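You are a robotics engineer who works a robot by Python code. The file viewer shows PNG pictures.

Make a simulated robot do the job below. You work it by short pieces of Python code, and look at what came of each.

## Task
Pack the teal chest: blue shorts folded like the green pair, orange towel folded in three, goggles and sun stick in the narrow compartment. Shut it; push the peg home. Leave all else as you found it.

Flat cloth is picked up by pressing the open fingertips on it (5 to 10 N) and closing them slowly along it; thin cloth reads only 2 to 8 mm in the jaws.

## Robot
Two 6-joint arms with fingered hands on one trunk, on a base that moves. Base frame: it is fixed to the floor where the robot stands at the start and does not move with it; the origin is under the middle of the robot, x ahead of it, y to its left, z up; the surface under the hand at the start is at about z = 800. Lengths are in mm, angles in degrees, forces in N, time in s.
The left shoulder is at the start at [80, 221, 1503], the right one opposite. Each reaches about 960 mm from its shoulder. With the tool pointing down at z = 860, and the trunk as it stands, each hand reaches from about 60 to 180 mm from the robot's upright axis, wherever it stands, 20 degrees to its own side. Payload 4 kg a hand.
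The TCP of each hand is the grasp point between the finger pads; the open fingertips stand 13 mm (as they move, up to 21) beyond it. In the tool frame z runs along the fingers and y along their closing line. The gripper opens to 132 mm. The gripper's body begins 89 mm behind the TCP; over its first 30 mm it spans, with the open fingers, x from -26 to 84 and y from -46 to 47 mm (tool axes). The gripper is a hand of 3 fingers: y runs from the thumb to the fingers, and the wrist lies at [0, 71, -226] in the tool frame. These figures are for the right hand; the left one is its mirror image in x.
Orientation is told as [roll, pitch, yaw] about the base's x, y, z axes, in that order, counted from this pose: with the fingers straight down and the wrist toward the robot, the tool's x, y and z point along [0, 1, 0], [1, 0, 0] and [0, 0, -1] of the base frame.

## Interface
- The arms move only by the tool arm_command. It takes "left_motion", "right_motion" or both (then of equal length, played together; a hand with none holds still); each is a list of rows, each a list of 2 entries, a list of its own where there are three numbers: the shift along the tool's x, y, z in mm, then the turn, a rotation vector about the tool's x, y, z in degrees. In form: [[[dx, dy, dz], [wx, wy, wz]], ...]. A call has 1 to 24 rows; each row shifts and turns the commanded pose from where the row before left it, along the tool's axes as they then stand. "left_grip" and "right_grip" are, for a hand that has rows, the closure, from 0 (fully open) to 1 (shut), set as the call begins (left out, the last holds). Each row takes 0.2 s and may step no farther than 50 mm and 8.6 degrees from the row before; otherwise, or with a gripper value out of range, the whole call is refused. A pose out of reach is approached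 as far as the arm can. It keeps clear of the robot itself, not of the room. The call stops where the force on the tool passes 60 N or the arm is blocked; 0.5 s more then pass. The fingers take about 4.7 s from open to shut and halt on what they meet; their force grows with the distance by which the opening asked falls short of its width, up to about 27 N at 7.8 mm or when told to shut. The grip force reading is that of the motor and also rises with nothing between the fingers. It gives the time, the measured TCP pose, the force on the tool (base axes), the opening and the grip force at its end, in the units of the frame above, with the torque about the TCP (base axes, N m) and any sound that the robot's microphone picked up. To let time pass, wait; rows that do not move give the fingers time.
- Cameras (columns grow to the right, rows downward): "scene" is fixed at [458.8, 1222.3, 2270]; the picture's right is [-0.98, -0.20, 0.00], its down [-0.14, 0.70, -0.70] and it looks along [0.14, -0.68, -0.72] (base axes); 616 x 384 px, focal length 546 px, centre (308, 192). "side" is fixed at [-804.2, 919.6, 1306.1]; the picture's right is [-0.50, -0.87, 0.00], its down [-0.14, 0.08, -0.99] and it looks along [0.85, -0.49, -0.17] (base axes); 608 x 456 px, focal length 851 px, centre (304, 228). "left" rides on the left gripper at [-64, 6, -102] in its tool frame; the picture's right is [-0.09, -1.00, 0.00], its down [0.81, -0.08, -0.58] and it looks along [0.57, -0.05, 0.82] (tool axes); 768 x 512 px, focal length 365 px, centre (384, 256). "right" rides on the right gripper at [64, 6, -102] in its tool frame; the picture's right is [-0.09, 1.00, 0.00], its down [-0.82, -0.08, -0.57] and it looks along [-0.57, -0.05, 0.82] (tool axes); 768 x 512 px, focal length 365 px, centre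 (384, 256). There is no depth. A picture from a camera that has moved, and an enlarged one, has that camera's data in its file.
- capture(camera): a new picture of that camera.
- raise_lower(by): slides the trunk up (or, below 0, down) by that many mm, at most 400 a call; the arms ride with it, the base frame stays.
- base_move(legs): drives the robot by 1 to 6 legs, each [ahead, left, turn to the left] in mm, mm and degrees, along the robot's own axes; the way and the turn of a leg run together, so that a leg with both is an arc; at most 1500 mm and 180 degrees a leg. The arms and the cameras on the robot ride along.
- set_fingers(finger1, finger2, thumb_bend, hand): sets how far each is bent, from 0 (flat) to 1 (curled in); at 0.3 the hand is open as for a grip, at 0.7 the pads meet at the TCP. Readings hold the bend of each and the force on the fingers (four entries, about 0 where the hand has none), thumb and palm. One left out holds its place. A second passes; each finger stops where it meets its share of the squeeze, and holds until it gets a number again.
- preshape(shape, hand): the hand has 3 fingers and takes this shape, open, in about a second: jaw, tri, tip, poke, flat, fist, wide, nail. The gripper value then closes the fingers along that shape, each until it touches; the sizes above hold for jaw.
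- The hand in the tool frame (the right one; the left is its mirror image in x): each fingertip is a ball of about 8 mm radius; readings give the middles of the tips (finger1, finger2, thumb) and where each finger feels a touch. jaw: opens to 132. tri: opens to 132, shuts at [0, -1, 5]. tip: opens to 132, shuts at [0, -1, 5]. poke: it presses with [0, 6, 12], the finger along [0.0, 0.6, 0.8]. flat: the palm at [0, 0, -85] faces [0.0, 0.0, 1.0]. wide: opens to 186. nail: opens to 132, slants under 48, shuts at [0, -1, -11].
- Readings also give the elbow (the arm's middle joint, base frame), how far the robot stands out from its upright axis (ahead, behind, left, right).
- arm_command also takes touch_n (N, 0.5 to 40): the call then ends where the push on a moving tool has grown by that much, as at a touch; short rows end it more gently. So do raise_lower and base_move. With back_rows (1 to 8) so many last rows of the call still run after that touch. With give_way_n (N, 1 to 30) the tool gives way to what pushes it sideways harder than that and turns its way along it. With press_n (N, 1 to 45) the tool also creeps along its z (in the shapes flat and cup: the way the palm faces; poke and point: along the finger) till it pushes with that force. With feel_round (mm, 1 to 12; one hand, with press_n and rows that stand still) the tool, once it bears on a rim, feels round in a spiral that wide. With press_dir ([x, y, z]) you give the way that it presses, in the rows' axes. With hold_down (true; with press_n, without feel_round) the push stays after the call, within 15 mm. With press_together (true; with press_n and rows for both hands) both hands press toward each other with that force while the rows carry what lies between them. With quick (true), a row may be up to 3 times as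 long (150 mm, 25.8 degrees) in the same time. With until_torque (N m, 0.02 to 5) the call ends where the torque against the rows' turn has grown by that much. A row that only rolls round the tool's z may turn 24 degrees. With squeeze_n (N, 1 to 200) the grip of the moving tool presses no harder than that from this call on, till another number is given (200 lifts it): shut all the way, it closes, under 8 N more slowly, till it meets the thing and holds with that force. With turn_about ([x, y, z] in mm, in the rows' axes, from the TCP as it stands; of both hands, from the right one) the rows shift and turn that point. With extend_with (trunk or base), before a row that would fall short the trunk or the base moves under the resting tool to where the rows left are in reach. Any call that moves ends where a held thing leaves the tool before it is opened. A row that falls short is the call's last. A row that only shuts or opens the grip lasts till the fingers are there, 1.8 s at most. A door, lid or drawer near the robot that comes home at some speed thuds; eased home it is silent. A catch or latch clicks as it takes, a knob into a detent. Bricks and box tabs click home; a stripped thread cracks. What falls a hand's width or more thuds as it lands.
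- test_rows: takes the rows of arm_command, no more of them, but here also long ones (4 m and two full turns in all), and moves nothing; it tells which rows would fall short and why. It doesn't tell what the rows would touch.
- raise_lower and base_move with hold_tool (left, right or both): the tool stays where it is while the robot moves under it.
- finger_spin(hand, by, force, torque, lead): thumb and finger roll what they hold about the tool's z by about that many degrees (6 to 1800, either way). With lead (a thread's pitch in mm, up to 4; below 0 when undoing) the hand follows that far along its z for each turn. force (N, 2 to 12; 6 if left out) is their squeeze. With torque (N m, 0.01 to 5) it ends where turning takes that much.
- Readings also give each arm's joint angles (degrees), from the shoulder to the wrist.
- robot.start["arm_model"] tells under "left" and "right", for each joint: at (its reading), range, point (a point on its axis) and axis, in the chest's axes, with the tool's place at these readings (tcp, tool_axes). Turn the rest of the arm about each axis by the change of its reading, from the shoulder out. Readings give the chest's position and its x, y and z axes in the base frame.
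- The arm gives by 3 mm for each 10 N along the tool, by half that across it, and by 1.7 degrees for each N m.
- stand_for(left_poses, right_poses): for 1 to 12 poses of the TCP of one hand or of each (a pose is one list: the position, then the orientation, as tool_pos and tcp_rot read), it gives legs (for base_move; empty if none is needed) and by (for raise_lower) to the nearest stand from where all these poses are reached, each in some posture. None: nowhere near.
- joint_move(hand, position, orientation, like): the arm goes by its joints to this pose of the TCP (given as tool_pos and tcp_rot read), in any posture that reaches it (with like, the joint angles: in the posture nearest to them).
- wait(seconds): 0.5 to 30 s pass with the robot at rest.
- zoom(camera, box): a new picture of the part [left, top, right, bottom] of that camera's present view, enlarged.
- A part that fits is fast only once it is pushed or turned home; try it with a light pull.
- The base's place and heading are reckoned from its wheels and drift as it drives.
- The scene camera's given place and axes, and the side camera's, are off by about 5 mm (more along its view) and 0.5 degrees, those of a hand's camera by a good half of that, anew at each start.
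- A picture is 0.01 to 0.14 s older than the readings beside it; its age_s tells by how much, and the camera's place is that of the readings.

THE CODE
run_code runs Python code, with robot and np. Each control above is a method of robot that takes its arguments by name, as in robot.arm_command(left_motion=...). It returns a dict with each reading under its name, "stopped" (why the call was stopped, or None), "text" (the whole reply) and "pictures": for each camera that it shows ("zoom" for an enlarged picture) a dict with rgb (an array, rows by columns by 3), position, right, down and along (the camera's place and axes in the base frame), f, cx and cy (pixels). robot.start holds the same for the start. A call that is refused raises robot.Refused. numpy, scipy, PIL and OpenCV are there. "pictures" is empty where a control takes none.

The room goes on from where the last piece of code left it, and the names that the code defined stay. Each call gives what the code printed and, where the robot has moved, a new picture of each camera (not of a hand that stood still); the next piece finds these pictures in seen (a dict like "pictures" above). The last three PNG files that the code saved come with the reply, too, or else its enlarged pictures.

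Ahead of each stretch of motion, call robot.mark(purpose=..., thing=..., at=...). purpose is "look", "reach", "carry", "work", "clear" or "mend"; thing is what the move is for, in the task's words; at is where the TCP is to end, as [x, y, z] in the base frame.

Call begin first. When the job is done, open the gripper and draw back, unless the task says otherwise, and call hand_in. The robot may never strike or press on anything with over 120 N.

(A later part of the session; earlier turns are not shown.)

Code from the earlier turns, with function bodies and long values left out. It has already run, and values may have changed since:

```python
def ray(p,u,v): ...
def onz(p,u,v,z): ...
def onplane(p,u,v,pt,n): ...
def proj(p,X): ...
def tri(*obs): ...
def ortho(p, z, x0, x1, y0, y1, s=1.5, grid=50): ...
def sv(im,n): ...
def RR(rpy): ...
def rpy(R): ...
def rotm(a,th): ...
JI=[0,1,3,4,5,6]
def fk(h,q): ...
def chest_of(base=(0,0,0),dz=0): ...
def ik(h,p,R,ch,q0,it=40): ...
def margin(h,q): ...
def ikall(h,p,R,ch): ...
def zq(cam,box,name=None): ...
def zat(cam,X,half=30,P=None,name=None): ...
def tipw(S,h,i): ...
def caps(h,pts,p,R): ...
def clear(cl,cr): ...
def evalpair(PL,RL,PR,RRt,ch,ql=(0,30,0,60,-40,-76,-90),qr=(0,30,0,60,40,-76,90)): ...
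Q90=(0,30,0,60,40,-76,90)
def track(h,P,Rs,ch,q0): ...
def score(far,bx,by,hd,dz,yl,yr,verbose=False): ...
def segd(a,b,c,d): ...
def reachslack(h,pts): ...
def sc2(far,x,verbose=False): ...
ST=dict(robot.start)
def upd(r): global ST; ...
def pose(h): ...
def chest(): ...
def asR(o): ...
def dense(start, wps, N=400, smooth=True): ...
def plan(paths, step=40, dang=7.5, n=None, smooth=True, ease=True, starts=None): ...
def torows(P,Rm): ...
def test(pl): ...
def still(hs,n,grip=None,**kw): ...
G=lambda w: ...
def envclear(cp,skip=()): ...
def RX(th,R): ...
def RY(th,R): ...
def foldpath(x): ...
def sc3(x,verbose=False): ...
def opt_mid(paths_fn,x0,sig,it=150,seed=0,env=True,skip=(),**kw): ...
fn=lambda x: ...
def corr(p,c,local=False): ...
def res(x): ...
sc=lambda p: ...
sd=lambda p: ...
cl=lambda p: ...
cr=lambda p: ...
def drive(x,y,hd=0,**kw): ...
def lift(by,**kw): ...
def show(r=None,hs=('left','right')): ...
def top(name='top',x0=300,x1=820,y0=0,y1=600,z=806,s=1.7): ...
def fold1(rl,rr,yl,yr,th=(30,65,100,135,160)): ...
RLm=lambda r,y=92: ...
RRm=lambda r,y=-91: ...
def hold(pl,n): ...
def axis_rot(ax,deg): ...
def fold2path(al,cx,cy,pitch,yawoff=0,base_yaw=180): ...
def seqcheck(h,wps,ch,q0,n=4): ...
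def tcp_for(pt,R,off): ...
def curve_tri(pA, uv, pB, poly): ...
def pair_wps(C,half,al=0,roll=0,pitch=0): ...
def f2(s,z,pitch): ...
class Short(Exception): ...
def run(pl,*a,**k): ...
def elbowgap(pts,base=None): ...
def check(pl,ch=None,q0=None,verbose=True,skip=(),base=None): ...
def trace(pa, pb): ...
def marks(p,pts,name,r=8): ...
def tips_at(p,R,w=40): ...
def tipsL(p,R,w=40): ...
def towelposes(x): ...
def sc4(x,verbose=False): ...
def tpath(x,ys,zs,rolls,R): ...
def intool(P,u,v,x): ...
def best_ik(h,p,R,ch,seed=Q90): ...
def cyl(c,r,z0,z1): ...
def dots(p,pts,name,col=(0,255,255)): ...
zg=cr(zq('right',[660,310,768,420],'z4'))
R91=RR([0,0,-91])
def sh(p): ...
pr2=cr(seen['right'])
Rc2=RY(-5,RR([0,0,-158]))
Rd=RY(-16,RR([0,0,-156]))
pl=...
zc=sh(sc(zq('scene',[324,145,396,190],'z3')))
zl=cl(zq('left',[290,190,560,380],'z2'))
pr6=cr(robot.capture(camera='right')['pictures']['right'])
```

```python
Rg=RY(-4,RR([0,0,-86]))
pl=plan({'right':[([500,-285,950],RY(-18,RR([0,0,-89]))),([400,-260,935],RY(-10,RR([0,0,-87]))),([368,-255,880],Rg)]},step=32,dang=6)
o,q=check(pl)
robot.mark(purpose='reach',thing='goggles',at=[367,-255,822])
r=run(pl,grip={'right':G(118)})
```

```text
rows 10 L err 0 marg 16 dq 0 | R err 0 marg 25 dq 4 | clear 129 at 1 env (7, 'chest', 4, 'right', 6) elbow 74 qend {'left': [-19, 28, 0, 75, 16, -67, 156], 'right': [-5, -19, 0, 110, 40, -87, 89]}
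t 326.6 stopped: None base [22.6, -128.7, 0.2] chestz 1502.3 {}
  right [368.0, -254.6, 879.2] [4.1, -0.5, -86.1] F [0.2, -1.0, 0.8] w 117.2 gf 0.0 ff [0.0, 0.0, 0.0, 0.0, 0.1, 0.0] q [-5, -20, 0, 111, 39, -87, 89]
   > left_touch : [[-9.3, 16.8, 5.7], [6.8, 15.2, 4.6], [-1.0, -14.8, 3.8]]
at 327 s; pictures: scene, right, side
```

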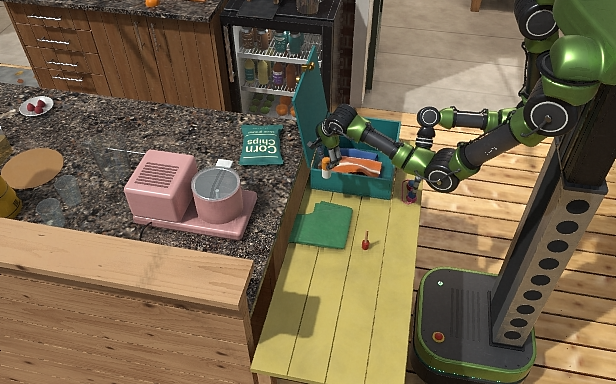

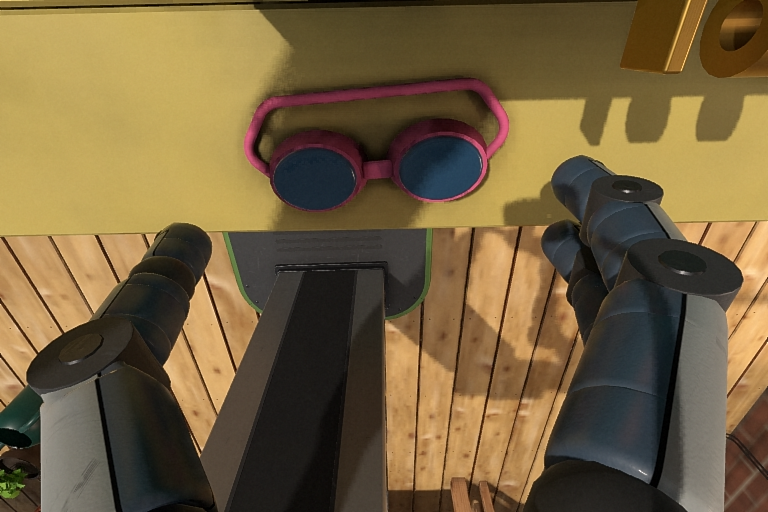

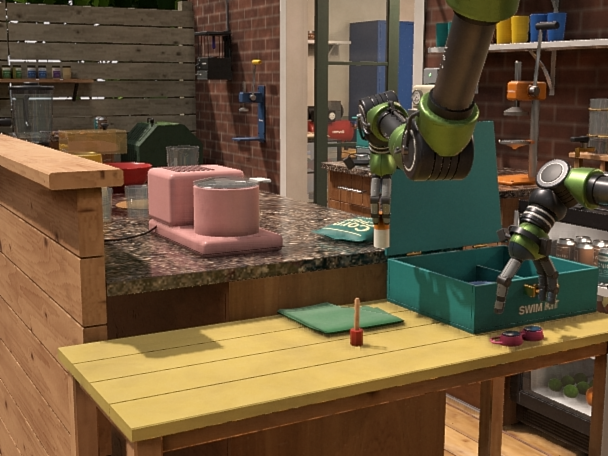

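```python
pg=cr(robot.capture(camera='right')['pictures']['right'])
zg2=cr(zq('right',[230,50,530,250],'z1'))
zs=sd(zq('side',[480,300,560,360],'z5'))
print('lens1',onz(pg,314,179,819),'lens2',onz(pg,440,168,819))
print('tri',tri((pg,314,179),(pr_old:=zg,625,335)) if False else '')
for nm,u,v,zz in [('strapL',245,140,805),('strapR',509,125,805),('cupL',268,172,803),('cupR',490,155,803),('back',370,88,805)]: print(nm,onz(pg,u,v,zz))
zh=cr(zq('right',[600,0,768,112],'z2'))
```

```text
lens1 [ 368.35 -224.87  819.  ] lens2 [ 371.84 -284.97  819.  ]
tri 
strapL [ 384.28 -190.91  805.  ]
strapR [ 387.43 -319.34  805.  ]
cupL [ 367.27 -198.35  803.  ]
cupR [ 372.56 -312.54  803.  ]
back [ 405.71 -253.18  805.  ]
at 327 s; pictures: z1.png, z5.png, z2.png
```

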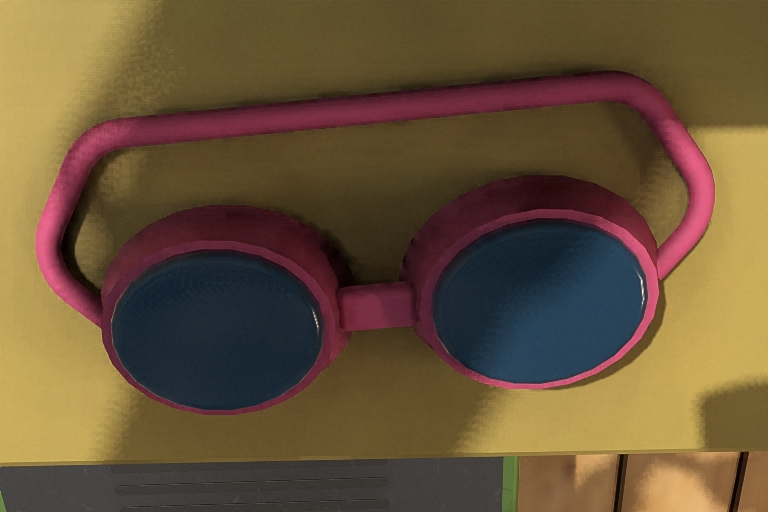

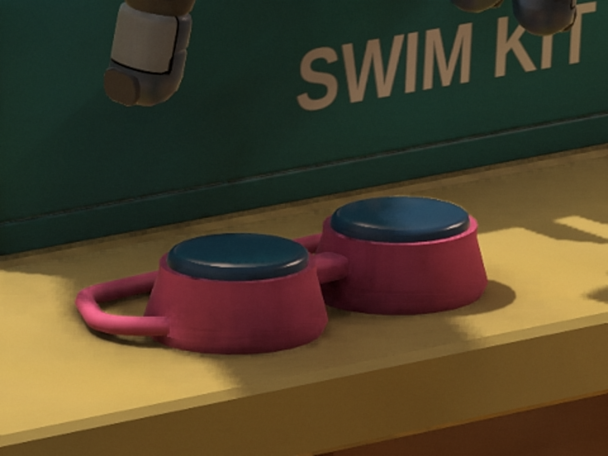

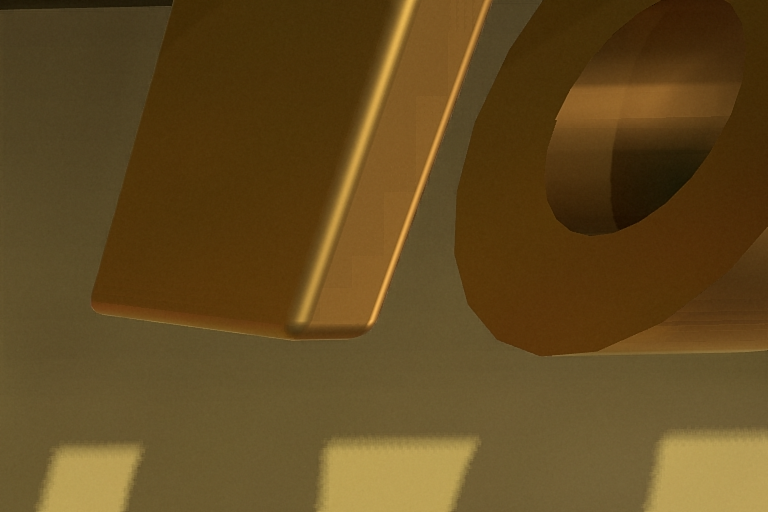

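```python
Rg=RY(-4,RR([0,0,-86.7]))
pl=plan({'right':[([369,-255,822.5],Rg)]},step=15)
r=run(pl)
sv(robot.capture(camera='right')['pictures']['right']['rgb'],'z1')
if abs(ST['right_ft_force'][2])<4:
    r=still(['right'],1,grip={'right':1},squeeze_n=12)
    r=still(['right'],2)
zs=sd(zq('side',[480,285,570,352],'z5'))
```

```text
t 327.8 stopped: None base [22.6, -128.7, 0.2] chestz 1502.3 {}
  right [369.1, -254.8, 822.8] [3.8, -0.5, -86.6] F [0.6, -0.8, 0.4] w 117.2 gf 0.1 ff [0.1, 0.1, 0.0, 0.0, 0.1, 0.1] q [-5, -18, 0, 100, 40, -80, 84]
   > left_touch : [[-9.4, 16.4, 4.4], [7.3, 15.5, 4.6], [-1.1, -15.2, 4.2]]
t 329.6 stopped: None base [22.6, -128.7, 0.2] chestz 1502.3 {}
  right [368.9, -254.9, 822.8] [3.8, -0.5, -86.6] F [0.6, -0.5, 0.5] w 94.2 gf 12.4 ff [3.1, 4.4, 0.0, 0.1, 9.3, 0.0] q [-5, -18, 0, 100, 40, -80, 84]
   > left_mean force : [0.8, -0.65, -0.81]
   > left_touch : [[-9.4, 15.7, 4.6], [7.3, 15.9, 5.1], [-1.8, -14.2, 4.4]]
   > right_mean force : [0.54, -0.56, 0.57]
   > right_touch : [[8.6, 50.7, 7.6], [-8.9, 49.2, 6.6], [0.9, -48.8, 5.9]]
t 330.5 stopped: None base [22.6, -128.7, 0.2] chestz 1502.2 {}
  right [368.8, -254.9, 822.7] [3.8, -0.5, -86.6] F [0.9, -0.5, 0.7] w 89.0 gf 11.7 ff [3.1, 4.8, 0.1, 0.0, 9.7, 0.1] q [-5, -18, 0, 100, 40, -80, 84]
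   > left_mean force : [0.8, -0.64, -0.82]
   > left_touch : [[-8.6, 16.6, 5.0], [6.3, 15.2, 5.1], [-1.7, -15.1, 4.0]]
   > right_mean force : [0.55, -0.56, 0.54]
   > right_touch : [[8.1, 47.1, 6.8], [-9.2, 48.4, 6.3], [0.3, -46.1, 6.5]]
at 330 s; pictures: scene, right, side, z1.png, z5.png
```

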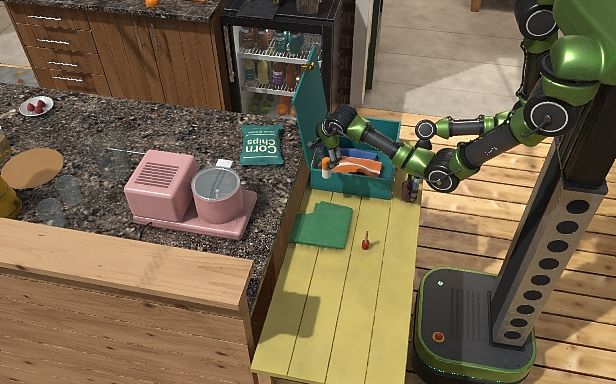

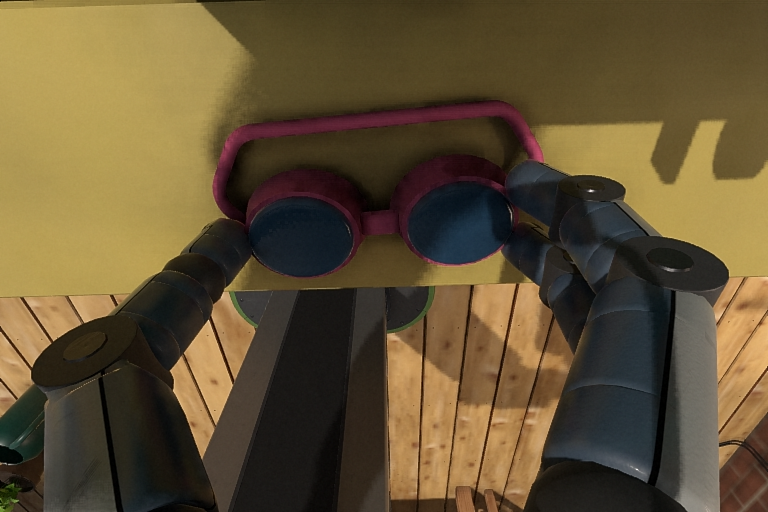

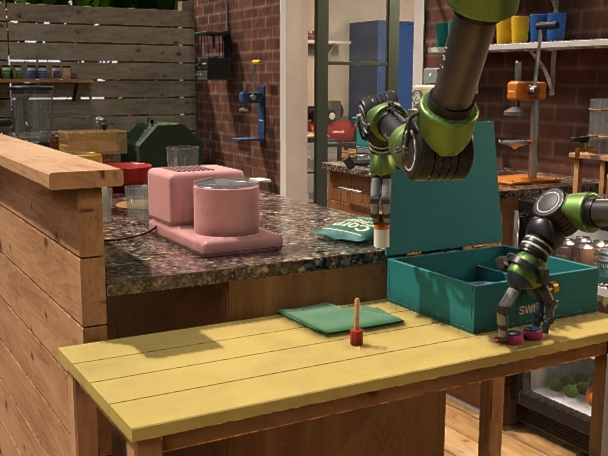

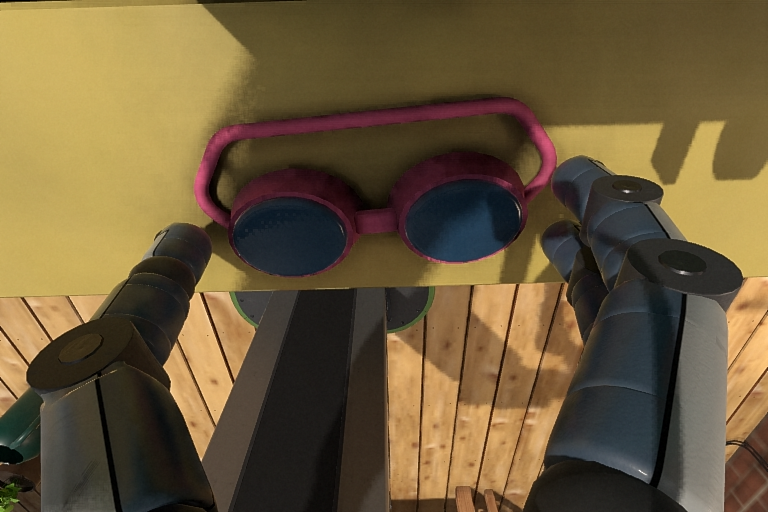

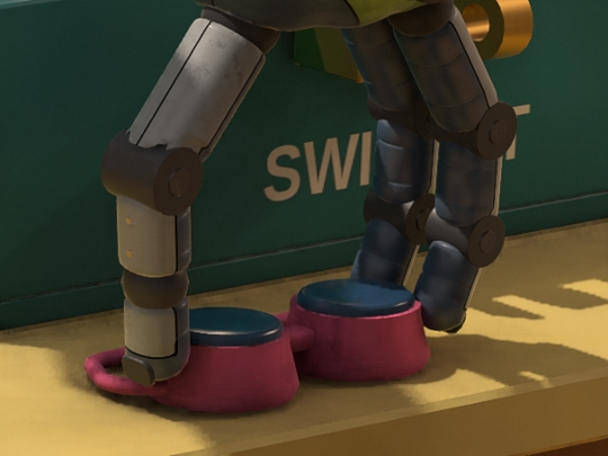

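```python
robot.mark(purpose='carry',thing='goggles',at=[540,-493,829])
r=still(['right'],2,grip={'right':1},squeeze_n=5)
sv(robot.capture(camera='right')['pictures']['right']['rgb'],'z1')
pl=plan({'right':[([369,-255,850],Rg)]},step=10)
r=run(pl)
```

```text
t 331.4 stopped: None base [22.6, -128.7, 0.2] chestz 1502.2 {}
  right [368.9, -254.9, 822.7] [3.8, -0.5, -86.6] F [0.6, -0.5, 0.5] w 87.2 gf 5.2 ff [1.2, 2.7, 0.0, 0.0, 4.5, 0.0] q [-5, -18, 0, 100, 40, -80, 84]
   > left_mean force : [0.82, -0.61, -0.83]
   > left_touch : [[-8.4, 15.5, 5.5], [7.2, 14.6, 4.9], [-1.0, -14.2, 3.5]]
   > right_mean force : [0.59, -0.58, 0.52]
   > right_touch : [[7.3, 47.3, 7.3], [-7.4, 46.5, 5.5], [-0.1, -45.4, 5.9]]
t 332.6 stopped: None base [22.6, -128.7, 0.2] chestz 1502.2 {}
  right [369.0, -255.0, 850.1] [4.2, 0.1, -86.6] F [-0.3, -0.4, -0.4] w 89.4 gf 5.2 ff [1.5, 2.8, 0.0, 0.0, 4.3, 0.0] q [-4, -19, 0, 105, 40, -83, 86]
   > left_touch : [[-9.3, 16.2, 4.9], [7.2, 14.8, 5.1], [-0.6, -15.5, 4.6]]
   > right_touch : [[7.6, 48.4, 5.6], [-8.4, 47.9, 7.0], [-0.8, -46.2, 5.9]]
at 333 s; pictures: scene, right, side, z1.png
```

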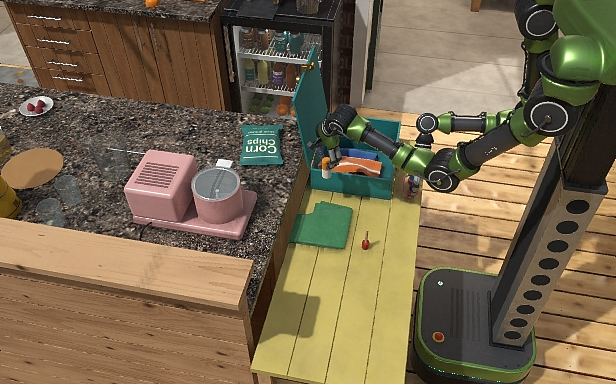

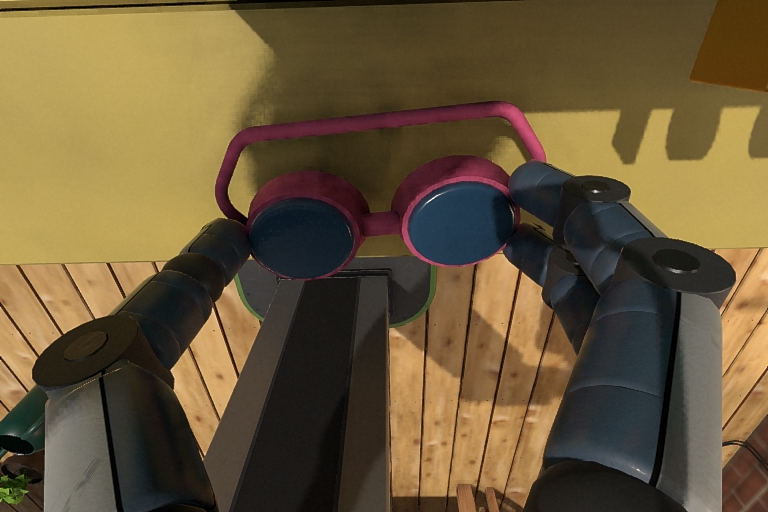

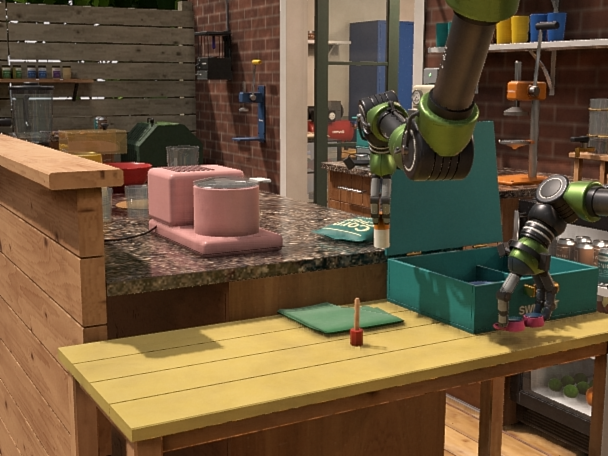

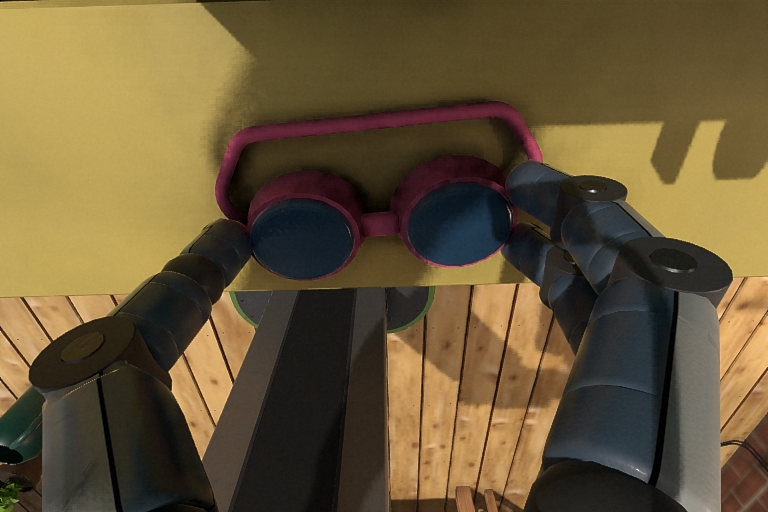

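```python
def Ryaw(d,R): return rotm([0,0,1],np.radians(d))@R
Rput=Ryaw(-92.5,Rg)
pl=plan({'right':[([372,-258,925],Ryaw(-3,Rg)),([410,-320,955],Ryaw(-28,Rg)),([510,-450,955],Ryaw(-78,Rg)),([545,-491,925],Rput)]},step=30,dang=7)
o,q=check(pl,skip=('chest',))
pl2=plan({'right':[([545,-491,829],Rput)]},starts={'right':(np.array([545,-491,925.]),Rput)},step=15)
o2,q2=check(pl2,q0=q,skip=('chest',))
if o[1:,4].min()>6 and o[:,3].max()<1: r=run(pl)
```

```text
rows 16 L err 0 marg 16 dq 0 | R err 0 marg 15 dq 5 | clear 189 at 3 env (151, 'lid', 3, 'right', 16) elbow 63 qend {'left': [-19, 29, 0, 75, 16, -67, 156], 'right': [19, 2, 0, 98, 11, -61, 157]}
rows 7 L err 0 marg 16 dq 0 | R err 0 marg 15 dq 3 | clear 280 at 0 env (151, 'lid', 3, 'right', 1) elbow 143 qend {'left': [-19, 29, 0, 75, 16, -67, 156], 'right': [19, 3, 0, 80, 13, -45, 153]}
t 336.5 stopped: None base [22.6, -128.7, 0.2] chestz 1502.3 {}
  right [544.3, -492.1, 924.8] [3.8, -0.2, -179.5] F [0.2, -0.5, 0.1] w 89.6 gf 4.8 ff [1.5, 2.7, 0.0, 0.1, 4.4, 0.0] q [20, 2, 0, 99, 11, -62, 157]
   > left_touch : [[-9.4, 16.3, 4.3], [6.7, 15.0, 5.2], [-1.1, -14.9, 4.0]]
   > right_touch : [[7.7, 48.1, 5.7], [-8.0, 48.3, 6.9], [-1.3, -46.3, 6.0]]
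at 336 s; pictures: scene, right, side
```

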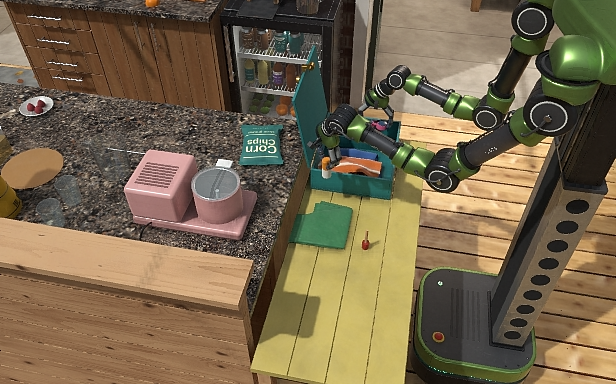

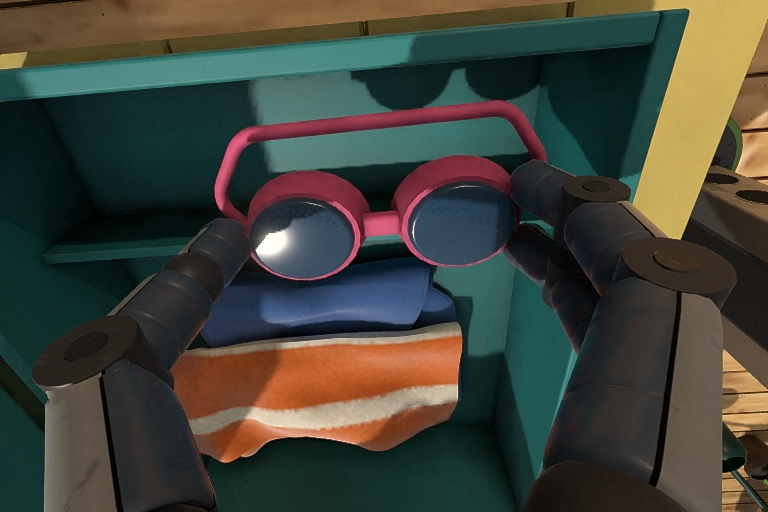

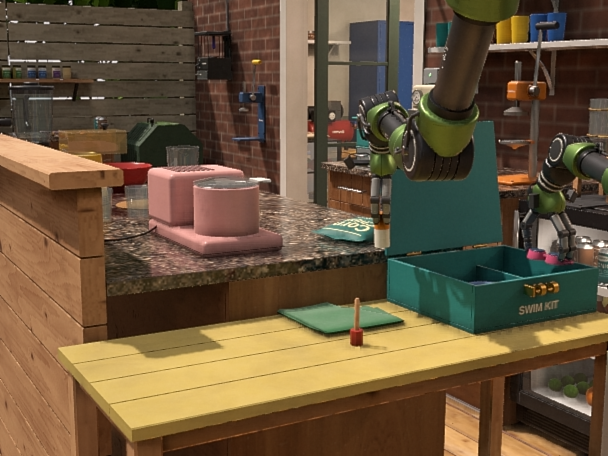

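```python
pp=cr(seen['right'])
print('wall inner',onz(pp,0,101,899.5),onz(pp,655,42,899.5),'outer',onz(pp,0,71,899.5),onz(pp,688,10,899.5))
print('divider',onz(pp,44,256,859.5),onz(pp,46,263,859.5),onz(pp,180,241,859.5),onz(pp,182,254,859.5))
zb=924.8-18
print('strap',onz(pp,245,128,zb),onz(pp,495,101,zb),'cups',onz(pp,305,279,921),onz(pp,465,266,921),'lens',onz(pp,302,237,921),onz(pp,460,223,921))
```

```text
wall inner [ 668.01 -542.87  899.5 ] [ 451.55 -541.21  899.5 ] outer [ 662.21 -551.5   899.5 ] [ 444.09 -548.97  899.5 ]
divider [ 734.23 -461.92  859.5 ] [ 735.78 -457.4   859.5 ] [ 655.35 -464.48  859.5 ] [ 657.39 -456.35  859.5 ]
strap [ 585.09 -528.28  906.8 ] [ 502.65 -529.42  906.8 ] cups [ 572.97 -475.5   921.  ] [ 513.41 -476.    921.  ] lens [ 570.41 -493.26  921.  ] [ 515.62 -493.83  921.  ]
at 336 s; pictures: none, as the robot has not moved
```

```python
pl=plan({'right':[([545,-491.5,838],Rput)]},step=18)
r=run(pl)
pl=plan({'right':[([545,-491.5,824],Rput)]},n=5,ease=False)
try: r=run(pl,touch_n=3)
except Short as e: print('stop',e)
```

```text
t 337.9 stopped: None base [22.6, -128.7, 0.2] chestz 1502.3 {}
  right [544.5, -491.5, 837.7] [4.2, -0.3, -179.4] F [0.1, -0.9, 0.3] w 89.6 gf 5.2 ff [1.6, 2.7, 0.0, 0.0, 4.4, 0.0] q [19, 2, 0, 83, 13, -47, 153]
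   > left_touch : [[-9.2, 16.0, 4.5], [6.8, 15.1, 4.4], [-0.7, -15.1, 4.3]]
   > right_touch : [[7.9, 48.3, 5.0], [-7.8, 47.3, 7.0], [-1.0, -46.1, 5.7]]
t 339.4 stopped: stopped in row 5 (right hand): the force on the tool changed by as much as was asked; the commanded pose now lies on the row's line, as far along as the tool got base [22.6, -128.7, 0.2] chestz 1502.2 {}
  right [545.0, -490.8, 830.7] [4.2, -0.4, -178.9] F [0.4, -0.6, 1.0] w 89.2 gf 4.8 ff [1.4, 2.8, 0.0, 0.0, 4.2, 0.1] q [19, 3, 0, 82, 14, -46, 152]
   > left_touch : [[-9.0, 16.0, 4.5], [6.4, 14.3, 4.3], [-1.1, -15.1, 4.3]]
   > right_touch : [[7.7, 48.4, 5.7], [-7.9, 48.2, 6.1], [-1.5, -45.5, 5.7]]
   > stopped in row 5 (right hand) : the force on the tool changed by as much as was asked; the commanded pose now lies on the row's line, as far along as the tool got
stop stopped in row 5 (right hand): the force on the tool changed by as much as was asked; the commanded pose now lies on the row's line, as far along as the tool got
at 339 s; pictures: scene, right, side
```

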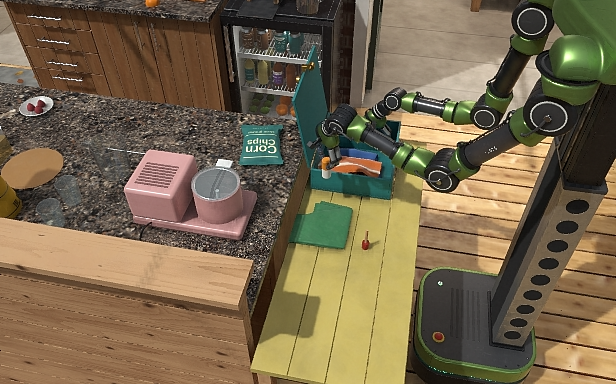

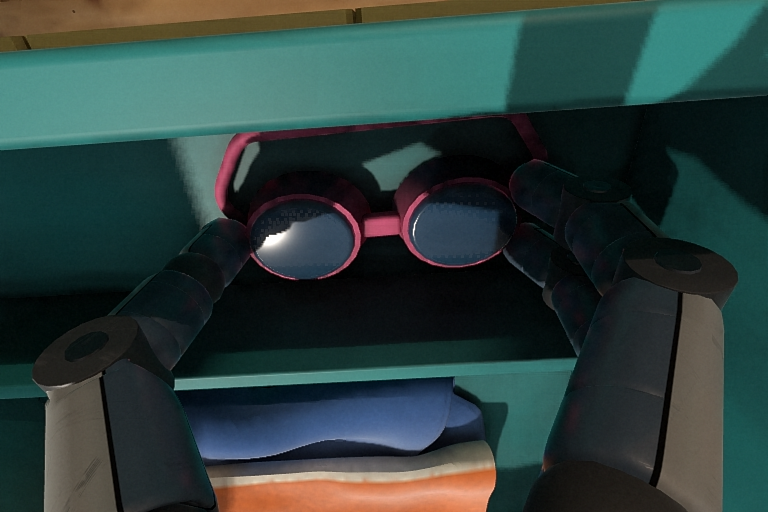

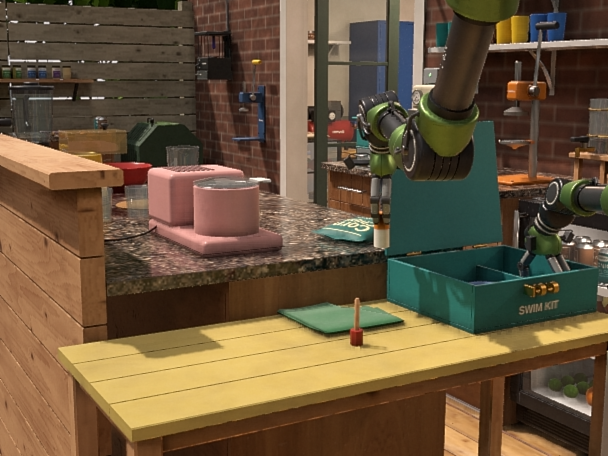

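```python
robot.mark(purpose='clear',thing='goggles',at=[545,-491,940])
r=still(['right'],2,grip={'right':G(112)})
pl=plan({'right':[([545,-491,940],Rput)]},step=25)
r=run(pl)
zk=sc(zq('scene',[285,40,345,100],'z1'))
zs=sd(zq('side',[375,105,515,210],'z5'))
zl=cl(zq('left',[500,100,768,500],'z2'))
```

```text
t 340.7 stopped: None base [22.6, -128.7, 0.2] chestz 1502.2 {}
  right [544.8, -491.6, 830.8] [4.2, -0.3, -178.9] F [0.1, -0.5, 0.1] w 112.2 gf 0.1 ff [0.1, 0.1, 0.0, 0.0, 0.1, 0.0] q [19, 3, 0, 82, 14, -46, 152]
   > left_mean force : [0.68, -0.78, -0.79]
   > left_touch : [[-9.3, 15.9, 5.2], [7.0, 14.4, 4.8], [-1.5, -15.2, 4.1]]
   > right_mean force : [0.17, -0.5, 0.4]
t 342.2 stopped: None base [22.6, -128.7, 0.2] chestz 1502.2 {}
  right [544.8, -491.0, 940.0] [3.8, -0.2, -179.3] F [0.0, -0.3, 0.0] w 112.2 gf 0.0 ff [0.0, 0.0, 0.1, 0.0, 0.0, 0.0] q [20, 2, 0, 101, 11, -64, 157]
   > left_touch : [[-9.6, 15.6, 4.9], [6.9, 15.2, 6.0], [-1.1, -15.2, 3.7]]
at 342 s; pictures: scene, right, side, z1.png, z5.png, z2.png
```

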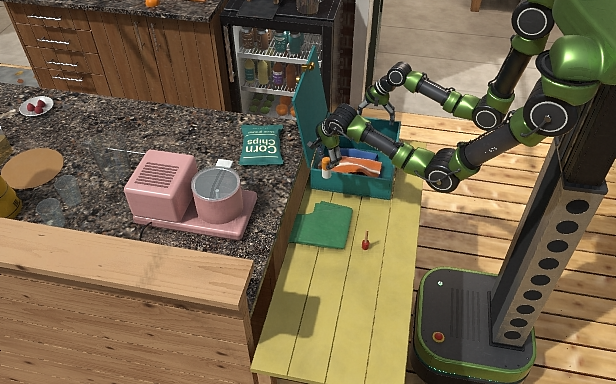

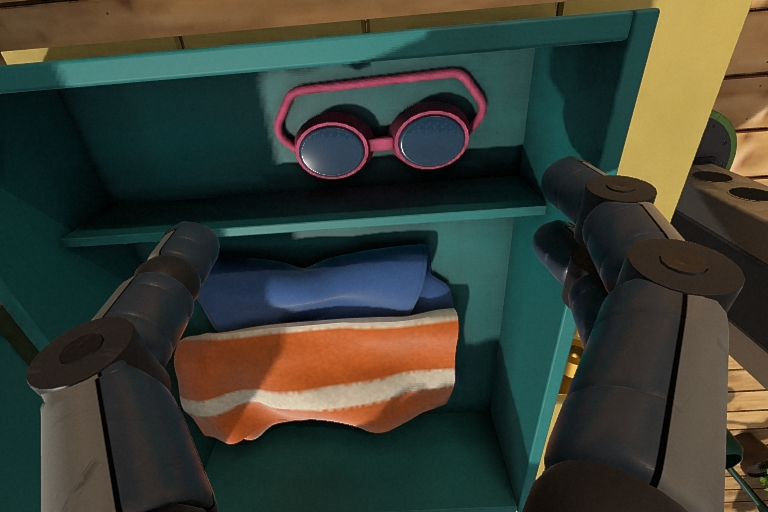

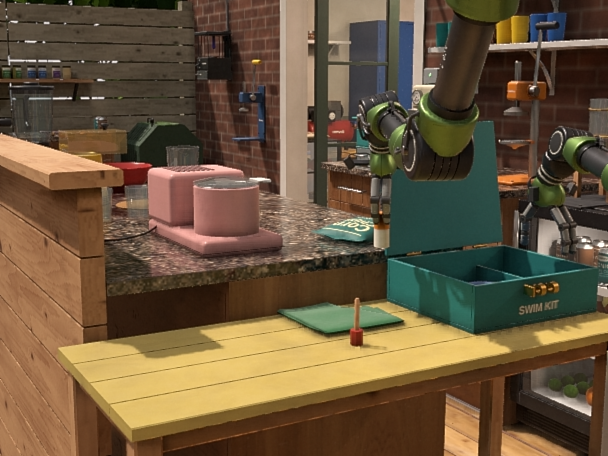

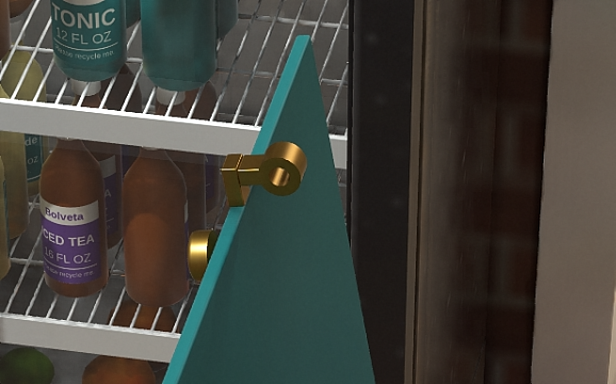

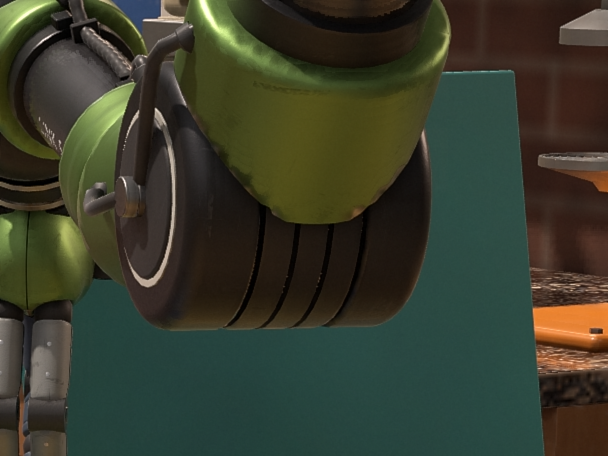

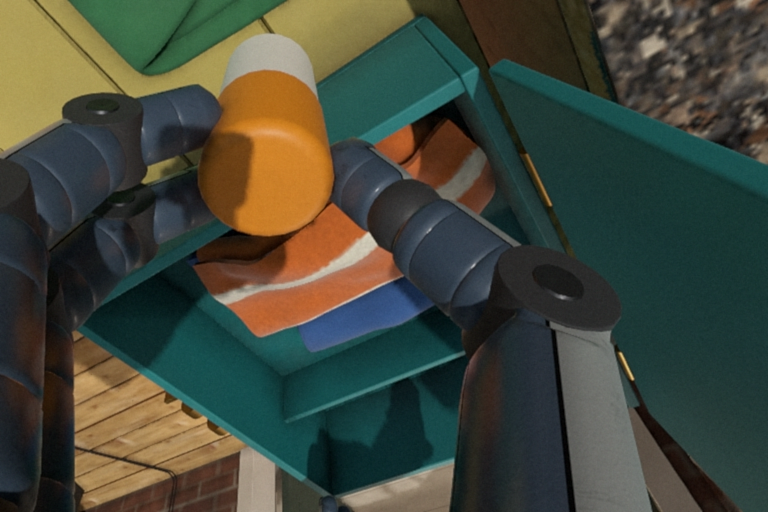

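```python
P_=sc(robot.capture(camera='scene')['pictures']['scene'])
print('floor',[onz(P_,u,v,0).round().tolist() for u,v in [(330,108),(362,108),(400,113),(520,123)]])
cT=tri((zk,303,37),(zs,513,72));print('lid top -y corner',cT)
print('lid top +y corner', onplane(P_,293,97,[0,-206,0],[0,1,0]))
zk2=sc(zq('scene',[280,80,340,180],'z1'))
for nm,uv in [('ring hole',(281,178)),('knob outer',(191,255)),('knob top',(200,231)),('knob bot',(198,280)),('tab',(228,170))]:
    print(nm,[onplane(zk,*uv,[0,y,0],[0,1,0]).round().tolist() for y in (-372,-380)])
```

```text
floor [[915.0, -1780.0, 0.0], [699.0, -1821.0, 0.0], [439.0, -1814.0, 0.0], [-350.0, -1856.0, 0.0]]
lid top -y corner (array([ 795.3, -559.1, 1201.9]), [2.2, 2.2])
lid top +y corner [ 799.67 -206.   1216.61]
ring hole [[773.0, -372.0, 1225.0], [775.0, -380.0, 1220.0]]
knob outer [[824.0, -372.0, 1170.0], [826.0, -380.0, 1164.0]]
knob top [[818.0, -372.0, 1186.0], [820.0, -380.0, 1181.0]]
knob bot [[820.0, -372.0, 1154.0], [822.0, -380.0, 1148.0]]
tab [[802.0, -372.0, 1227.0], [804.0, -380.0, 1222.0]]
at 342 s; pictures: z1.png
```

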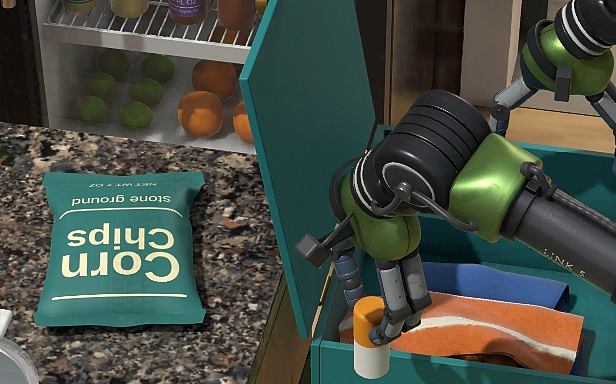

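```python
zl=cl(zq('left',[540,140,720,420],'z2'))
pl_=cl(robot.capture(camera='left')['pictures']['left'])
print('hinge1',tri((pr2,243,58),(pl_,597,260)),tri((pr2,341,45),(pl_,580,220)), tri((pr2,243,58),(pl_,580,221)),tri((pr2,341,45),(pl_,597,260)))
print('lid bottom corner',tri((pr2,113,63),(pl_,554,158)))
HX,HZ=746.,905.
def lidpt(th,rad,nrm,y):   # th = opening angle, rad along the lid from the hinge, nrm along outer normal
    t=np.radians(th);return np.array([HX-rad*np.cos(t)+nrm*np.sin(t),y,HZ+rad*np.sin(t)+nrm*np.cos(t)])
def seq(h,poses,ch,seed):
    q=np.array(seed,float);out=[]
    for p,R in poses:
        q,e,pts=ik(h,np.array(p,float),R,ch,q,it=150);out.append((round(e),round(margin(h,q)),round(elbowgap(pts,(ch[0][0]-6,ch[0][1]-1,0))),q[JI].round().astype(int).tolist()))
    return out
for h,y in (('right',-480),('left',-280)):
  for yaw in (0,180):
    for dz in (0,80):
        ch=chest_of((22,-430,0),dz)
        P=[(lidpt(th,275,0,y),RY(-pt,RR([0,0,yaw]))) for th,pt in [(99,26),(80,30),(60,36),(40,42),(20,48),(8,52)]]
        best=None
        for s6 in ((0,) if yaw==0 else (160,-160)):
            o=seq(h,P,ch,[0,40,0,60,0,-70,s6])
            print(h,yaw,dz,s6,[(a,b,c) for a,b,c,d in o],o[0][3],o[-1][3])
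```

```text
hinge1 (array([ 735.6, -267.4,  933.1]), [5.3, 5.3]) (array([ 756.5, -291.8,  870.4]), [5.1, 5.1]) (array([ 744.3, -257.3,  907.6]), [1.4, 1.4]) (array([ 744.2, -297.5,  906.5]), [0.5, 0.5])
lid bottom corner (array([ 746.7, -204.6,  910.6]), [0.8, 0.8])
right 0 0 0 [(43, 0, 328), (123, 0, 265), (122, 0, 188), (45, 0, 121), (0, 13, 105), (0, 27, 112)] [-15, 58, 52, 4, -115, 17] [-36, -14, 111, -7, -88, 35]
right 0 80 0 [(0, 3, 321), (55, 0, 244), (43, 0, 165), (0, 6, 112), (0, 26, 106), (0, 40, 110)] [-15, 55, 43, 4, -112, 16] [-36, -13, 97, -7, -75, 37]
right 180 0 160 [(102, 0, 240), (107, 0, 176), (139, 0, 116), (217, 0, 108), (325, 0, 123), (388, 0, 111)] [-18, 34, 87, -20, -58, 172] [-63, -8, 96, -93, -63, 172]
right 180 0 -160 [(0, 11, 236), (0, 12, 172), (0, 21, 113), (0, 25, 113), (0, 36, 143), (0, 45, 147)] [-18, 33, 87, -20, -57, -161] [-49, -21, 98, -103, -51, -72]
right 180 80 160 [(121, 0, 225), (131, 0, 159), (178, 0, 109), (276, 0, 108), (387, 0, 105), (468, 0, 70)] [-18, 31, 79, -23, -47, 172] [-67, 6, 62, -101, -69, 172]
right 180 80 -160 [(0, 16, 220), (0, 19, 154), (0, 33, 107), (0, 37, 115), (0, 48, 134), (0, 51, 128)] [-18, 29, 80, -23, -46, -156] [-49, -15, 79, -113, -55, -56]
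left 0 0 0 [(69, 0, 342), (147, 0, 280), (141, 0, 200), (50, 0, 121), (0, 14, 92), (0, 30, 95)] [-6, 54, 60, 2, -115, 7] [-17, -21, 117, -3, -85, 17]
left 0 80 0 [(9, 0, 331), (73, 0, 255), (55, 0, 172), (0, 5, 107), (0, 28, 92), (0, 43, 94)] [-6, 50, 52, 2, -115, 7] [-17, -19, 102, -4, -72, 17]
left 180 0 160 [(60, 0, 250), (64, 0, 183), (83, 0, 112), (156, 0, 98), (325, 0, 144), (401, 0, 147)] [-8, 30, 92, -8, -57, 172] [-54, -19, 105, -95, -54, 172]
left 180 0 -160 [(1, 0, 248), (0, 1, 181), (0, 6, 110), (0, 19, 96), (0, 31, 122), (0, 36, 128)] [-8, 30, 93, -8, -57, -172] [-25, -30, 104, -124, -31, -53]
left 180 80 160 [(69, 0, 231), (75, 0, 161), (108, 0, 102), (231, 0, 104), (395, 0, 135), (469, 0, 111)] [-8, 26, 86, -10, -46, 172] [-59, -8, 78, -104, -62, 172]
left 180 80 -160 [(0, 2, 229), (0, 4, 159), (0, 13, 100), (0, 32, 97), (0, 39, 114), (0, 27, 115)] [-8, 26, 86, -10, -46, -170] [-25, -24, 85, -137, -39, -36]
at 342 s; pictures: z2.png
```

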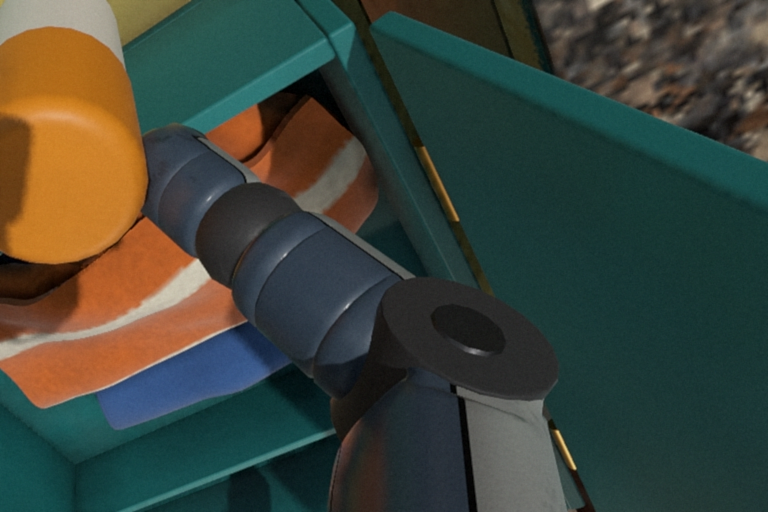

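```python
HX,HZ=744.,906.
def lidn(th): t=np.radians(th);return np.array([np.sin(t),0,np.cos(t)])
def forkR(th,d,s):
    d=np.array(d,float);d/=np.linalg.norm(d);n=lidn(th)*s
    y=n-d*(n@d);y/=np.linalg.norm(y);return np.c_[np.cross(y,d),y,d]
for by in (-380,-430):
 for dz in (0,-60):
  ch=chest_of((22,by,0),dz)
  print('stick',by,dz,[best_ik('left',np.array([670,-500,zz]),RR([0,0,138]),ch,seed=np.array(ST['left_joint angles'])) for zz in (874.,990.)])
  print('knob',[best_ik('left',np.array([485,-378,zz]),RR([0,0,yw]),ch,seed=Q90) for zz,yw in ((930.,90),(975.,90),(975.,120))])
  for d in [(0.5,0.866,-0.1)]:
   for s in (1,-1):
    P=[(lidpt(th,262,0,-535),forkR(th,d,s)) for th in (99,80,60,40,20,9)]
    for seed in ([20,30,0,70,70,-70,0],[20,30,0,70,-110,70,0],[20,30,0,70,70,-70,150],[20,30,0,70,70,-70,-150]):
        o=seq('right',P,ch,seed)
        if max(a for a,b,c,d_ in o)<2: print('  ',s,[(a,b,c) for a,b,c,d_ in o],o[0][3],o[-1][3])
```

```text
stick -380 0 ['e0 m13[-30, 44, 25, 16, -30, 157] eg240', 'e0 m7[-30, 35, 60, 9, -57, 165] eg212']
knob ['e0 m30[-21, 4, 96, 37, -85, 113] eg125', 'e0 m24[-21, 5, 102, 37, -91, 117] eg127', 'e0 m27[-24, 1, 107, 23, -75, 145] eg114']
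   -1 [(0, 42, 244), (0, 54, 175), (0, 50, 118), (0, 50, 87), (0, 26, 98), (0, 13, 131)] [10, 22, 79, -122, 36, 35] [27, -1, 56, -57, 102, -115]
stick -380 -60 ['e0 m9[-30, 37, 49, 11, -47, 163] eg216', 'e0 m5[-30, 36, 69, 9, -66, 167] eg215']
knob ['e0 m22[-21, 6, 104, 37, -93, 119] eg128', 'e0 m16[-21, 8, 110, 37, -99, 123] eg135', 'e0 m23[-24, 4, 115, 22, -85, 149] eg119']
   -1 [(0, 32, 252), (0, 46, 184), (0, 40, 120), (0, 45, 80), (0, 32, 76), (0, 20, 94)] [10, 23, 87, -132, 42, 47] [27, -8, 75, -55, 95, -104]
stick -430 0 ['e0 m18[-25, 35, 42, 17, -39, 154] eg223', 'e0 m11[-25, 31, 68, 12, -61, 161] eg208']
knob ['e0 m26[-14, 2, 99, 39, -89, 108] eg124', 'e0 m20[-14, 3, 105, 39, -95, 112] eg127', 'e0 m33[-17, -2, 110, 26, -78, 139] eg112']
   1 [(0, 6, 375), (0, 2, 278), (0, 2, 201), (0, 9, 131), (0, 25, 85), (0, 36, 76)] [10, 52, 23, 85, -109, -7] [15, -12, 93, 45, -79, -80]
   1 [(0, 6, 376), (0, 2, 278), (0, 2, 201), (0, 9, 131), (0, 25, 85), (0, 36, 76)] [10, 52, 23, 85, -109, -7] [15, -12, 93, 45, -79, -80]
   1 [(0, 6, 376), (0, 2, 278), (0, 2, 201), (0, 9, 131), (0, 25, 85), (0, 36, 76)] [10, 52, 23, 85, -109, -7] [15, -12, 93, 45, -79, -80]
   -1 [(0, 35, 230), (0, 52, 163), (0, 48, 108), (0, 54, 80), (0, 33, 87), (0, 19, 113)] [5, 21, 81, -129, 32, 41] [17, -4, 59, -52, 96, -119]
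stick -430 -60 ['e0 m14[-25, 31, 58, 14, -51, 158] eg210', 'e0 m9[-25, 32, 76, 11, -70, 163] eg213']
knob ['e0 m18[-14, 4, 107, 39, -97, 114] eg129', 'e0 m12[-14, 6, 112, 40, -103, 119] eg136', 'e0 m27[-17, 1, 118, 26, -88, 143] eg119']
   -1 [(0, 26, 238), (0, 44, 171), (0, 38, 111), (0, 43, 74), (0, 39, 68), (0, 27, 82)] [5, 22, 88, -138, 38, 53] [17, -10, 78, -52, 88, -110]
at 342 s; pictures: none, as the robot has not moved
```

```python
def pegpick(h,psi,dn):
    z=np.array([np.cos(np.radians(psi))*np.cos(np.radians(dn)),np.sin(np.radians(psi))*np.cos(np.radians(dn)),-np.sin(np.radians(dn))])
    up=np.array([0,0,1.])-z*z[2];up/=np.linalg.norm(up);x=up if h=='right' else -up
    return np.c_[x,np.cross(z,x),z]
def pegins(h,dn,pitch):
    # rigid turn of the pick pose (psi=0) so that pin z-> +y, then pitch down about y
    return rotm([0,1,0],np.radians(pitch))@rotm([1,0,0],np.radians(-90))@pegpick(h,0,dn)
print(pegins('right',25,15).round(2))
for h in('left','right'):
  for bx,by,dz in [(22,-430,0),(22,-430,-120),(22,-250,0),(22,-250,-120),(-80,-250,-120),(22,-130,-60)]:
    ch=chest_of((bx,by,0),dz);s=1 if h=='left' else -1
    seed=[0,10,0,90,40,-70,90]
    out=[]
    for psi in (0,30,60):
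        out.append(seq(h,[([505,36,823],pegpick(h,psi,28))],ch,seed)[0])
    sd2=[0,0,0,90,0,-50,0] if h=='right' else [0,0,0,90,100,-50,60]
    print(h,bx,by,dz,out,'INS',seq(h,[([427,-470,880],pegins(h,28,15)),([427,-425,880],pegins(h,28,15))],ch,sd2))
```

```text
[[ 0.41  0.26  0.88]
 [ 0.91 -0.   -0.42]
 [-0.11  0.97 -0.23]]
left 22 -430 0 [(0, 27, 208, [57, 10, 48, 67, -88, -14]), (0, 55, 105, [47, -6, 67, 83, -55, -2]), (0, 28, 89, [24, -8, 70, 136, -10, -30])] INS [(219, 0, 115, [-54, -10, 46, 164, -84, -10]), (166, 0, 120, [-43, -14, 54, 164, -79, -5])]
left 22 -430 -120 [(0, 18, 144, [57, 0, 83, 68, -97, 8]), (0, 51, 54, [47, -14, 96, 70, -60, 23]), (0, 48, 49, [24, -16, 99, 28, -15, 79])] INS [(224, 0, 167, [-58, -23, 82, 164, -66, -24]), (164, 0, 164, [-45, -27, 89, 164, -59, -14])]
left 22 -250 0 [(0, 46, 71, [34, -11, 72, 77, -69, -5]), (0, 48, 60, [8, -18, 78, 110, -21, -11]), (188, 0, 102, [-23, -7, 67, -95, -36, 172])] INS [(320, 0, 41, [-75, 15, 12, 164, -99, -13]), (310, 0, 51, [-71, 13, 12, 164, -103, -9])]
left 22 -250 -120 [(0, 40, 26, [34, -19, 101, 70, -75, 15]), (0, 40, 45, [8, -26, 106, 61, -23, 42]), (37, 0, 94, [-17, -18, 100, -64, -35, 172])] INS [(318, 0, 83, [-78, -1, 54, 164, -81, -33]), (307, 0, 110, [-75, -7, 61, 164, -79, -32])]
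left -80 -250 -120 [(0, 48, 103, [24, -6, 89, 70, -67, 21]), (0, 52, 83, [5, -11, 95, 50, -23, 54]), (12, 0, 110, [-12, -3, 87, -59, -31, 172])] INS [(233, 0, 77, [-59, 8, 51, 164, -67, -25]), (214, 0, 88, [-55, 2, 60, 164, -62, -24])]
left 22 -130 -60 [(0, 44, 57, [5, -22, 92, 80, -45, 12]), (76, 0, 111, [-27, -20, 91, -78, -13, 172]), (127, 0, 103, [-40, -5, 78, -76, -53, 172])] INS [(344, 0, 17, [-81, 24, 13, 164, -94, -22]), (334, 0, 26, [-78, 21, 12, 164, -96, -18])]
right 22 -430 0 [(415, 0, 50, [-79, 45, 12, -136, -24, 172]), (128, 4, 114, [-62, 42, 16, 147, -15, -44]), (110, 17, 122, [-55, 34, 29, 76, -36, 12])] INS [(0, 32, 102, [-62, -5, 80, -37, -83, 95]), (0, 30, 82, [-66, 1, 73, -36, -85, 97])]
right 22 -430 -120 [(312, 0, 81, [-75, 52, 12, -119, -22, 172]), (22, 0, 124, [-63, 47, 12, 127, -14, -22]), (155, 0, 179, [-54, 54, 12, 97, -42, -14])] INS [(0, 15, 115, [-62, -9, 104, -37, -100, 82]), (0, 13, 94, [-66, -3, 98, -37, -102, 85])]
right 22 -250 0 [(429, 0, 64, [-74, 41, 12, -139, -36, 172]), (0, 5, 118, [-53, 29, 17, 136, -29, -38]), (85, 0, 186, [-40, 37, 12, 95, -57, -27])] INS [(0, 41, 139, [-35, -25, 96, -40, -64, 76]), (0, 44, 143, [-45, -21, 94, -39, -71, 83])]
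right 22 -250 -120 [(27, 0, 63, [-65, 19, 59, -64, -22, 172]), (0, 54, 89, [-53, 10, 71, 57, -24, 46]), (0, 50, 125, [-39, 17, 62, 72, -62, 17])] INS [(0, 27, 155, [-35, -30, 120, -36, -79, 64]), (0, 29, 159, [-45, -26, 117, -37, -86, 71])]
right -80 -250 -120 [(74, 0, 112, [-56, 31, 40, -78, -11, 172]), (0, 40, 132, [-43, 23, 52, 73, -29, 26]), (0, 14, 212, [-33, 38, 26, 78, -64, 0])] INS [(0, 36, 102, [-23, -16, 111, -33, -76, 51]), (0, 34, 108, [-31, -13, 108, -35, -81, 57])]
right 22 -130 -60 [(60, 0, 84, [-58, 4, 68, -74, -14, 172]), (0, 61, 102, [-40, -1, 73, 78, -31, 20]), (0, 43, 131, [-26, 9, 62, 73, -72, 5])] INS [(0, 32, 51, [5, -34, 111, -25, -48, 32]), (0, 33, 101, [-12, -33, 111, -33, -56, 50])]
at 342 s; pictures: none, as the robot has not moved
```

```python
robot.mark(purpose='carry',thing='sun stick',at=[675,-440,1012])
r=drive(22.6,-435,0.2)
```

```text
t 344.9 stopped: None base [22.5, -430.9, 0.3] chestz 1502.2 {}
  left [676.3, -438.7, 1011.7] [0.1, 0.1, 138.3] F [1.0, -0.1, -0.8] w 25.2 gf 10.0 ff [6.6, 4.5, 0.0, 0.0, 10.4, 0.1] q [-20, 28, 0, 77, 16, -67, 156]
  right [547.5, -794.2, 939.5] [3.7, -0.3, -179.1] F [0.1, -0.6, 1.0] w 112.2 gf 0.1 ff [0.0, 0.0, 0.1, 0.0, 0.0, 0.0] q [20, 2, 0, 101, 11, -64, 157]
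   > left_touch : [[-9.7, 15.9, 5.2], [7.6, 14.9, 5.3], [-0.9, -14.5, 3.9]]
at 345 s; pictures: scene, right, left, side
```

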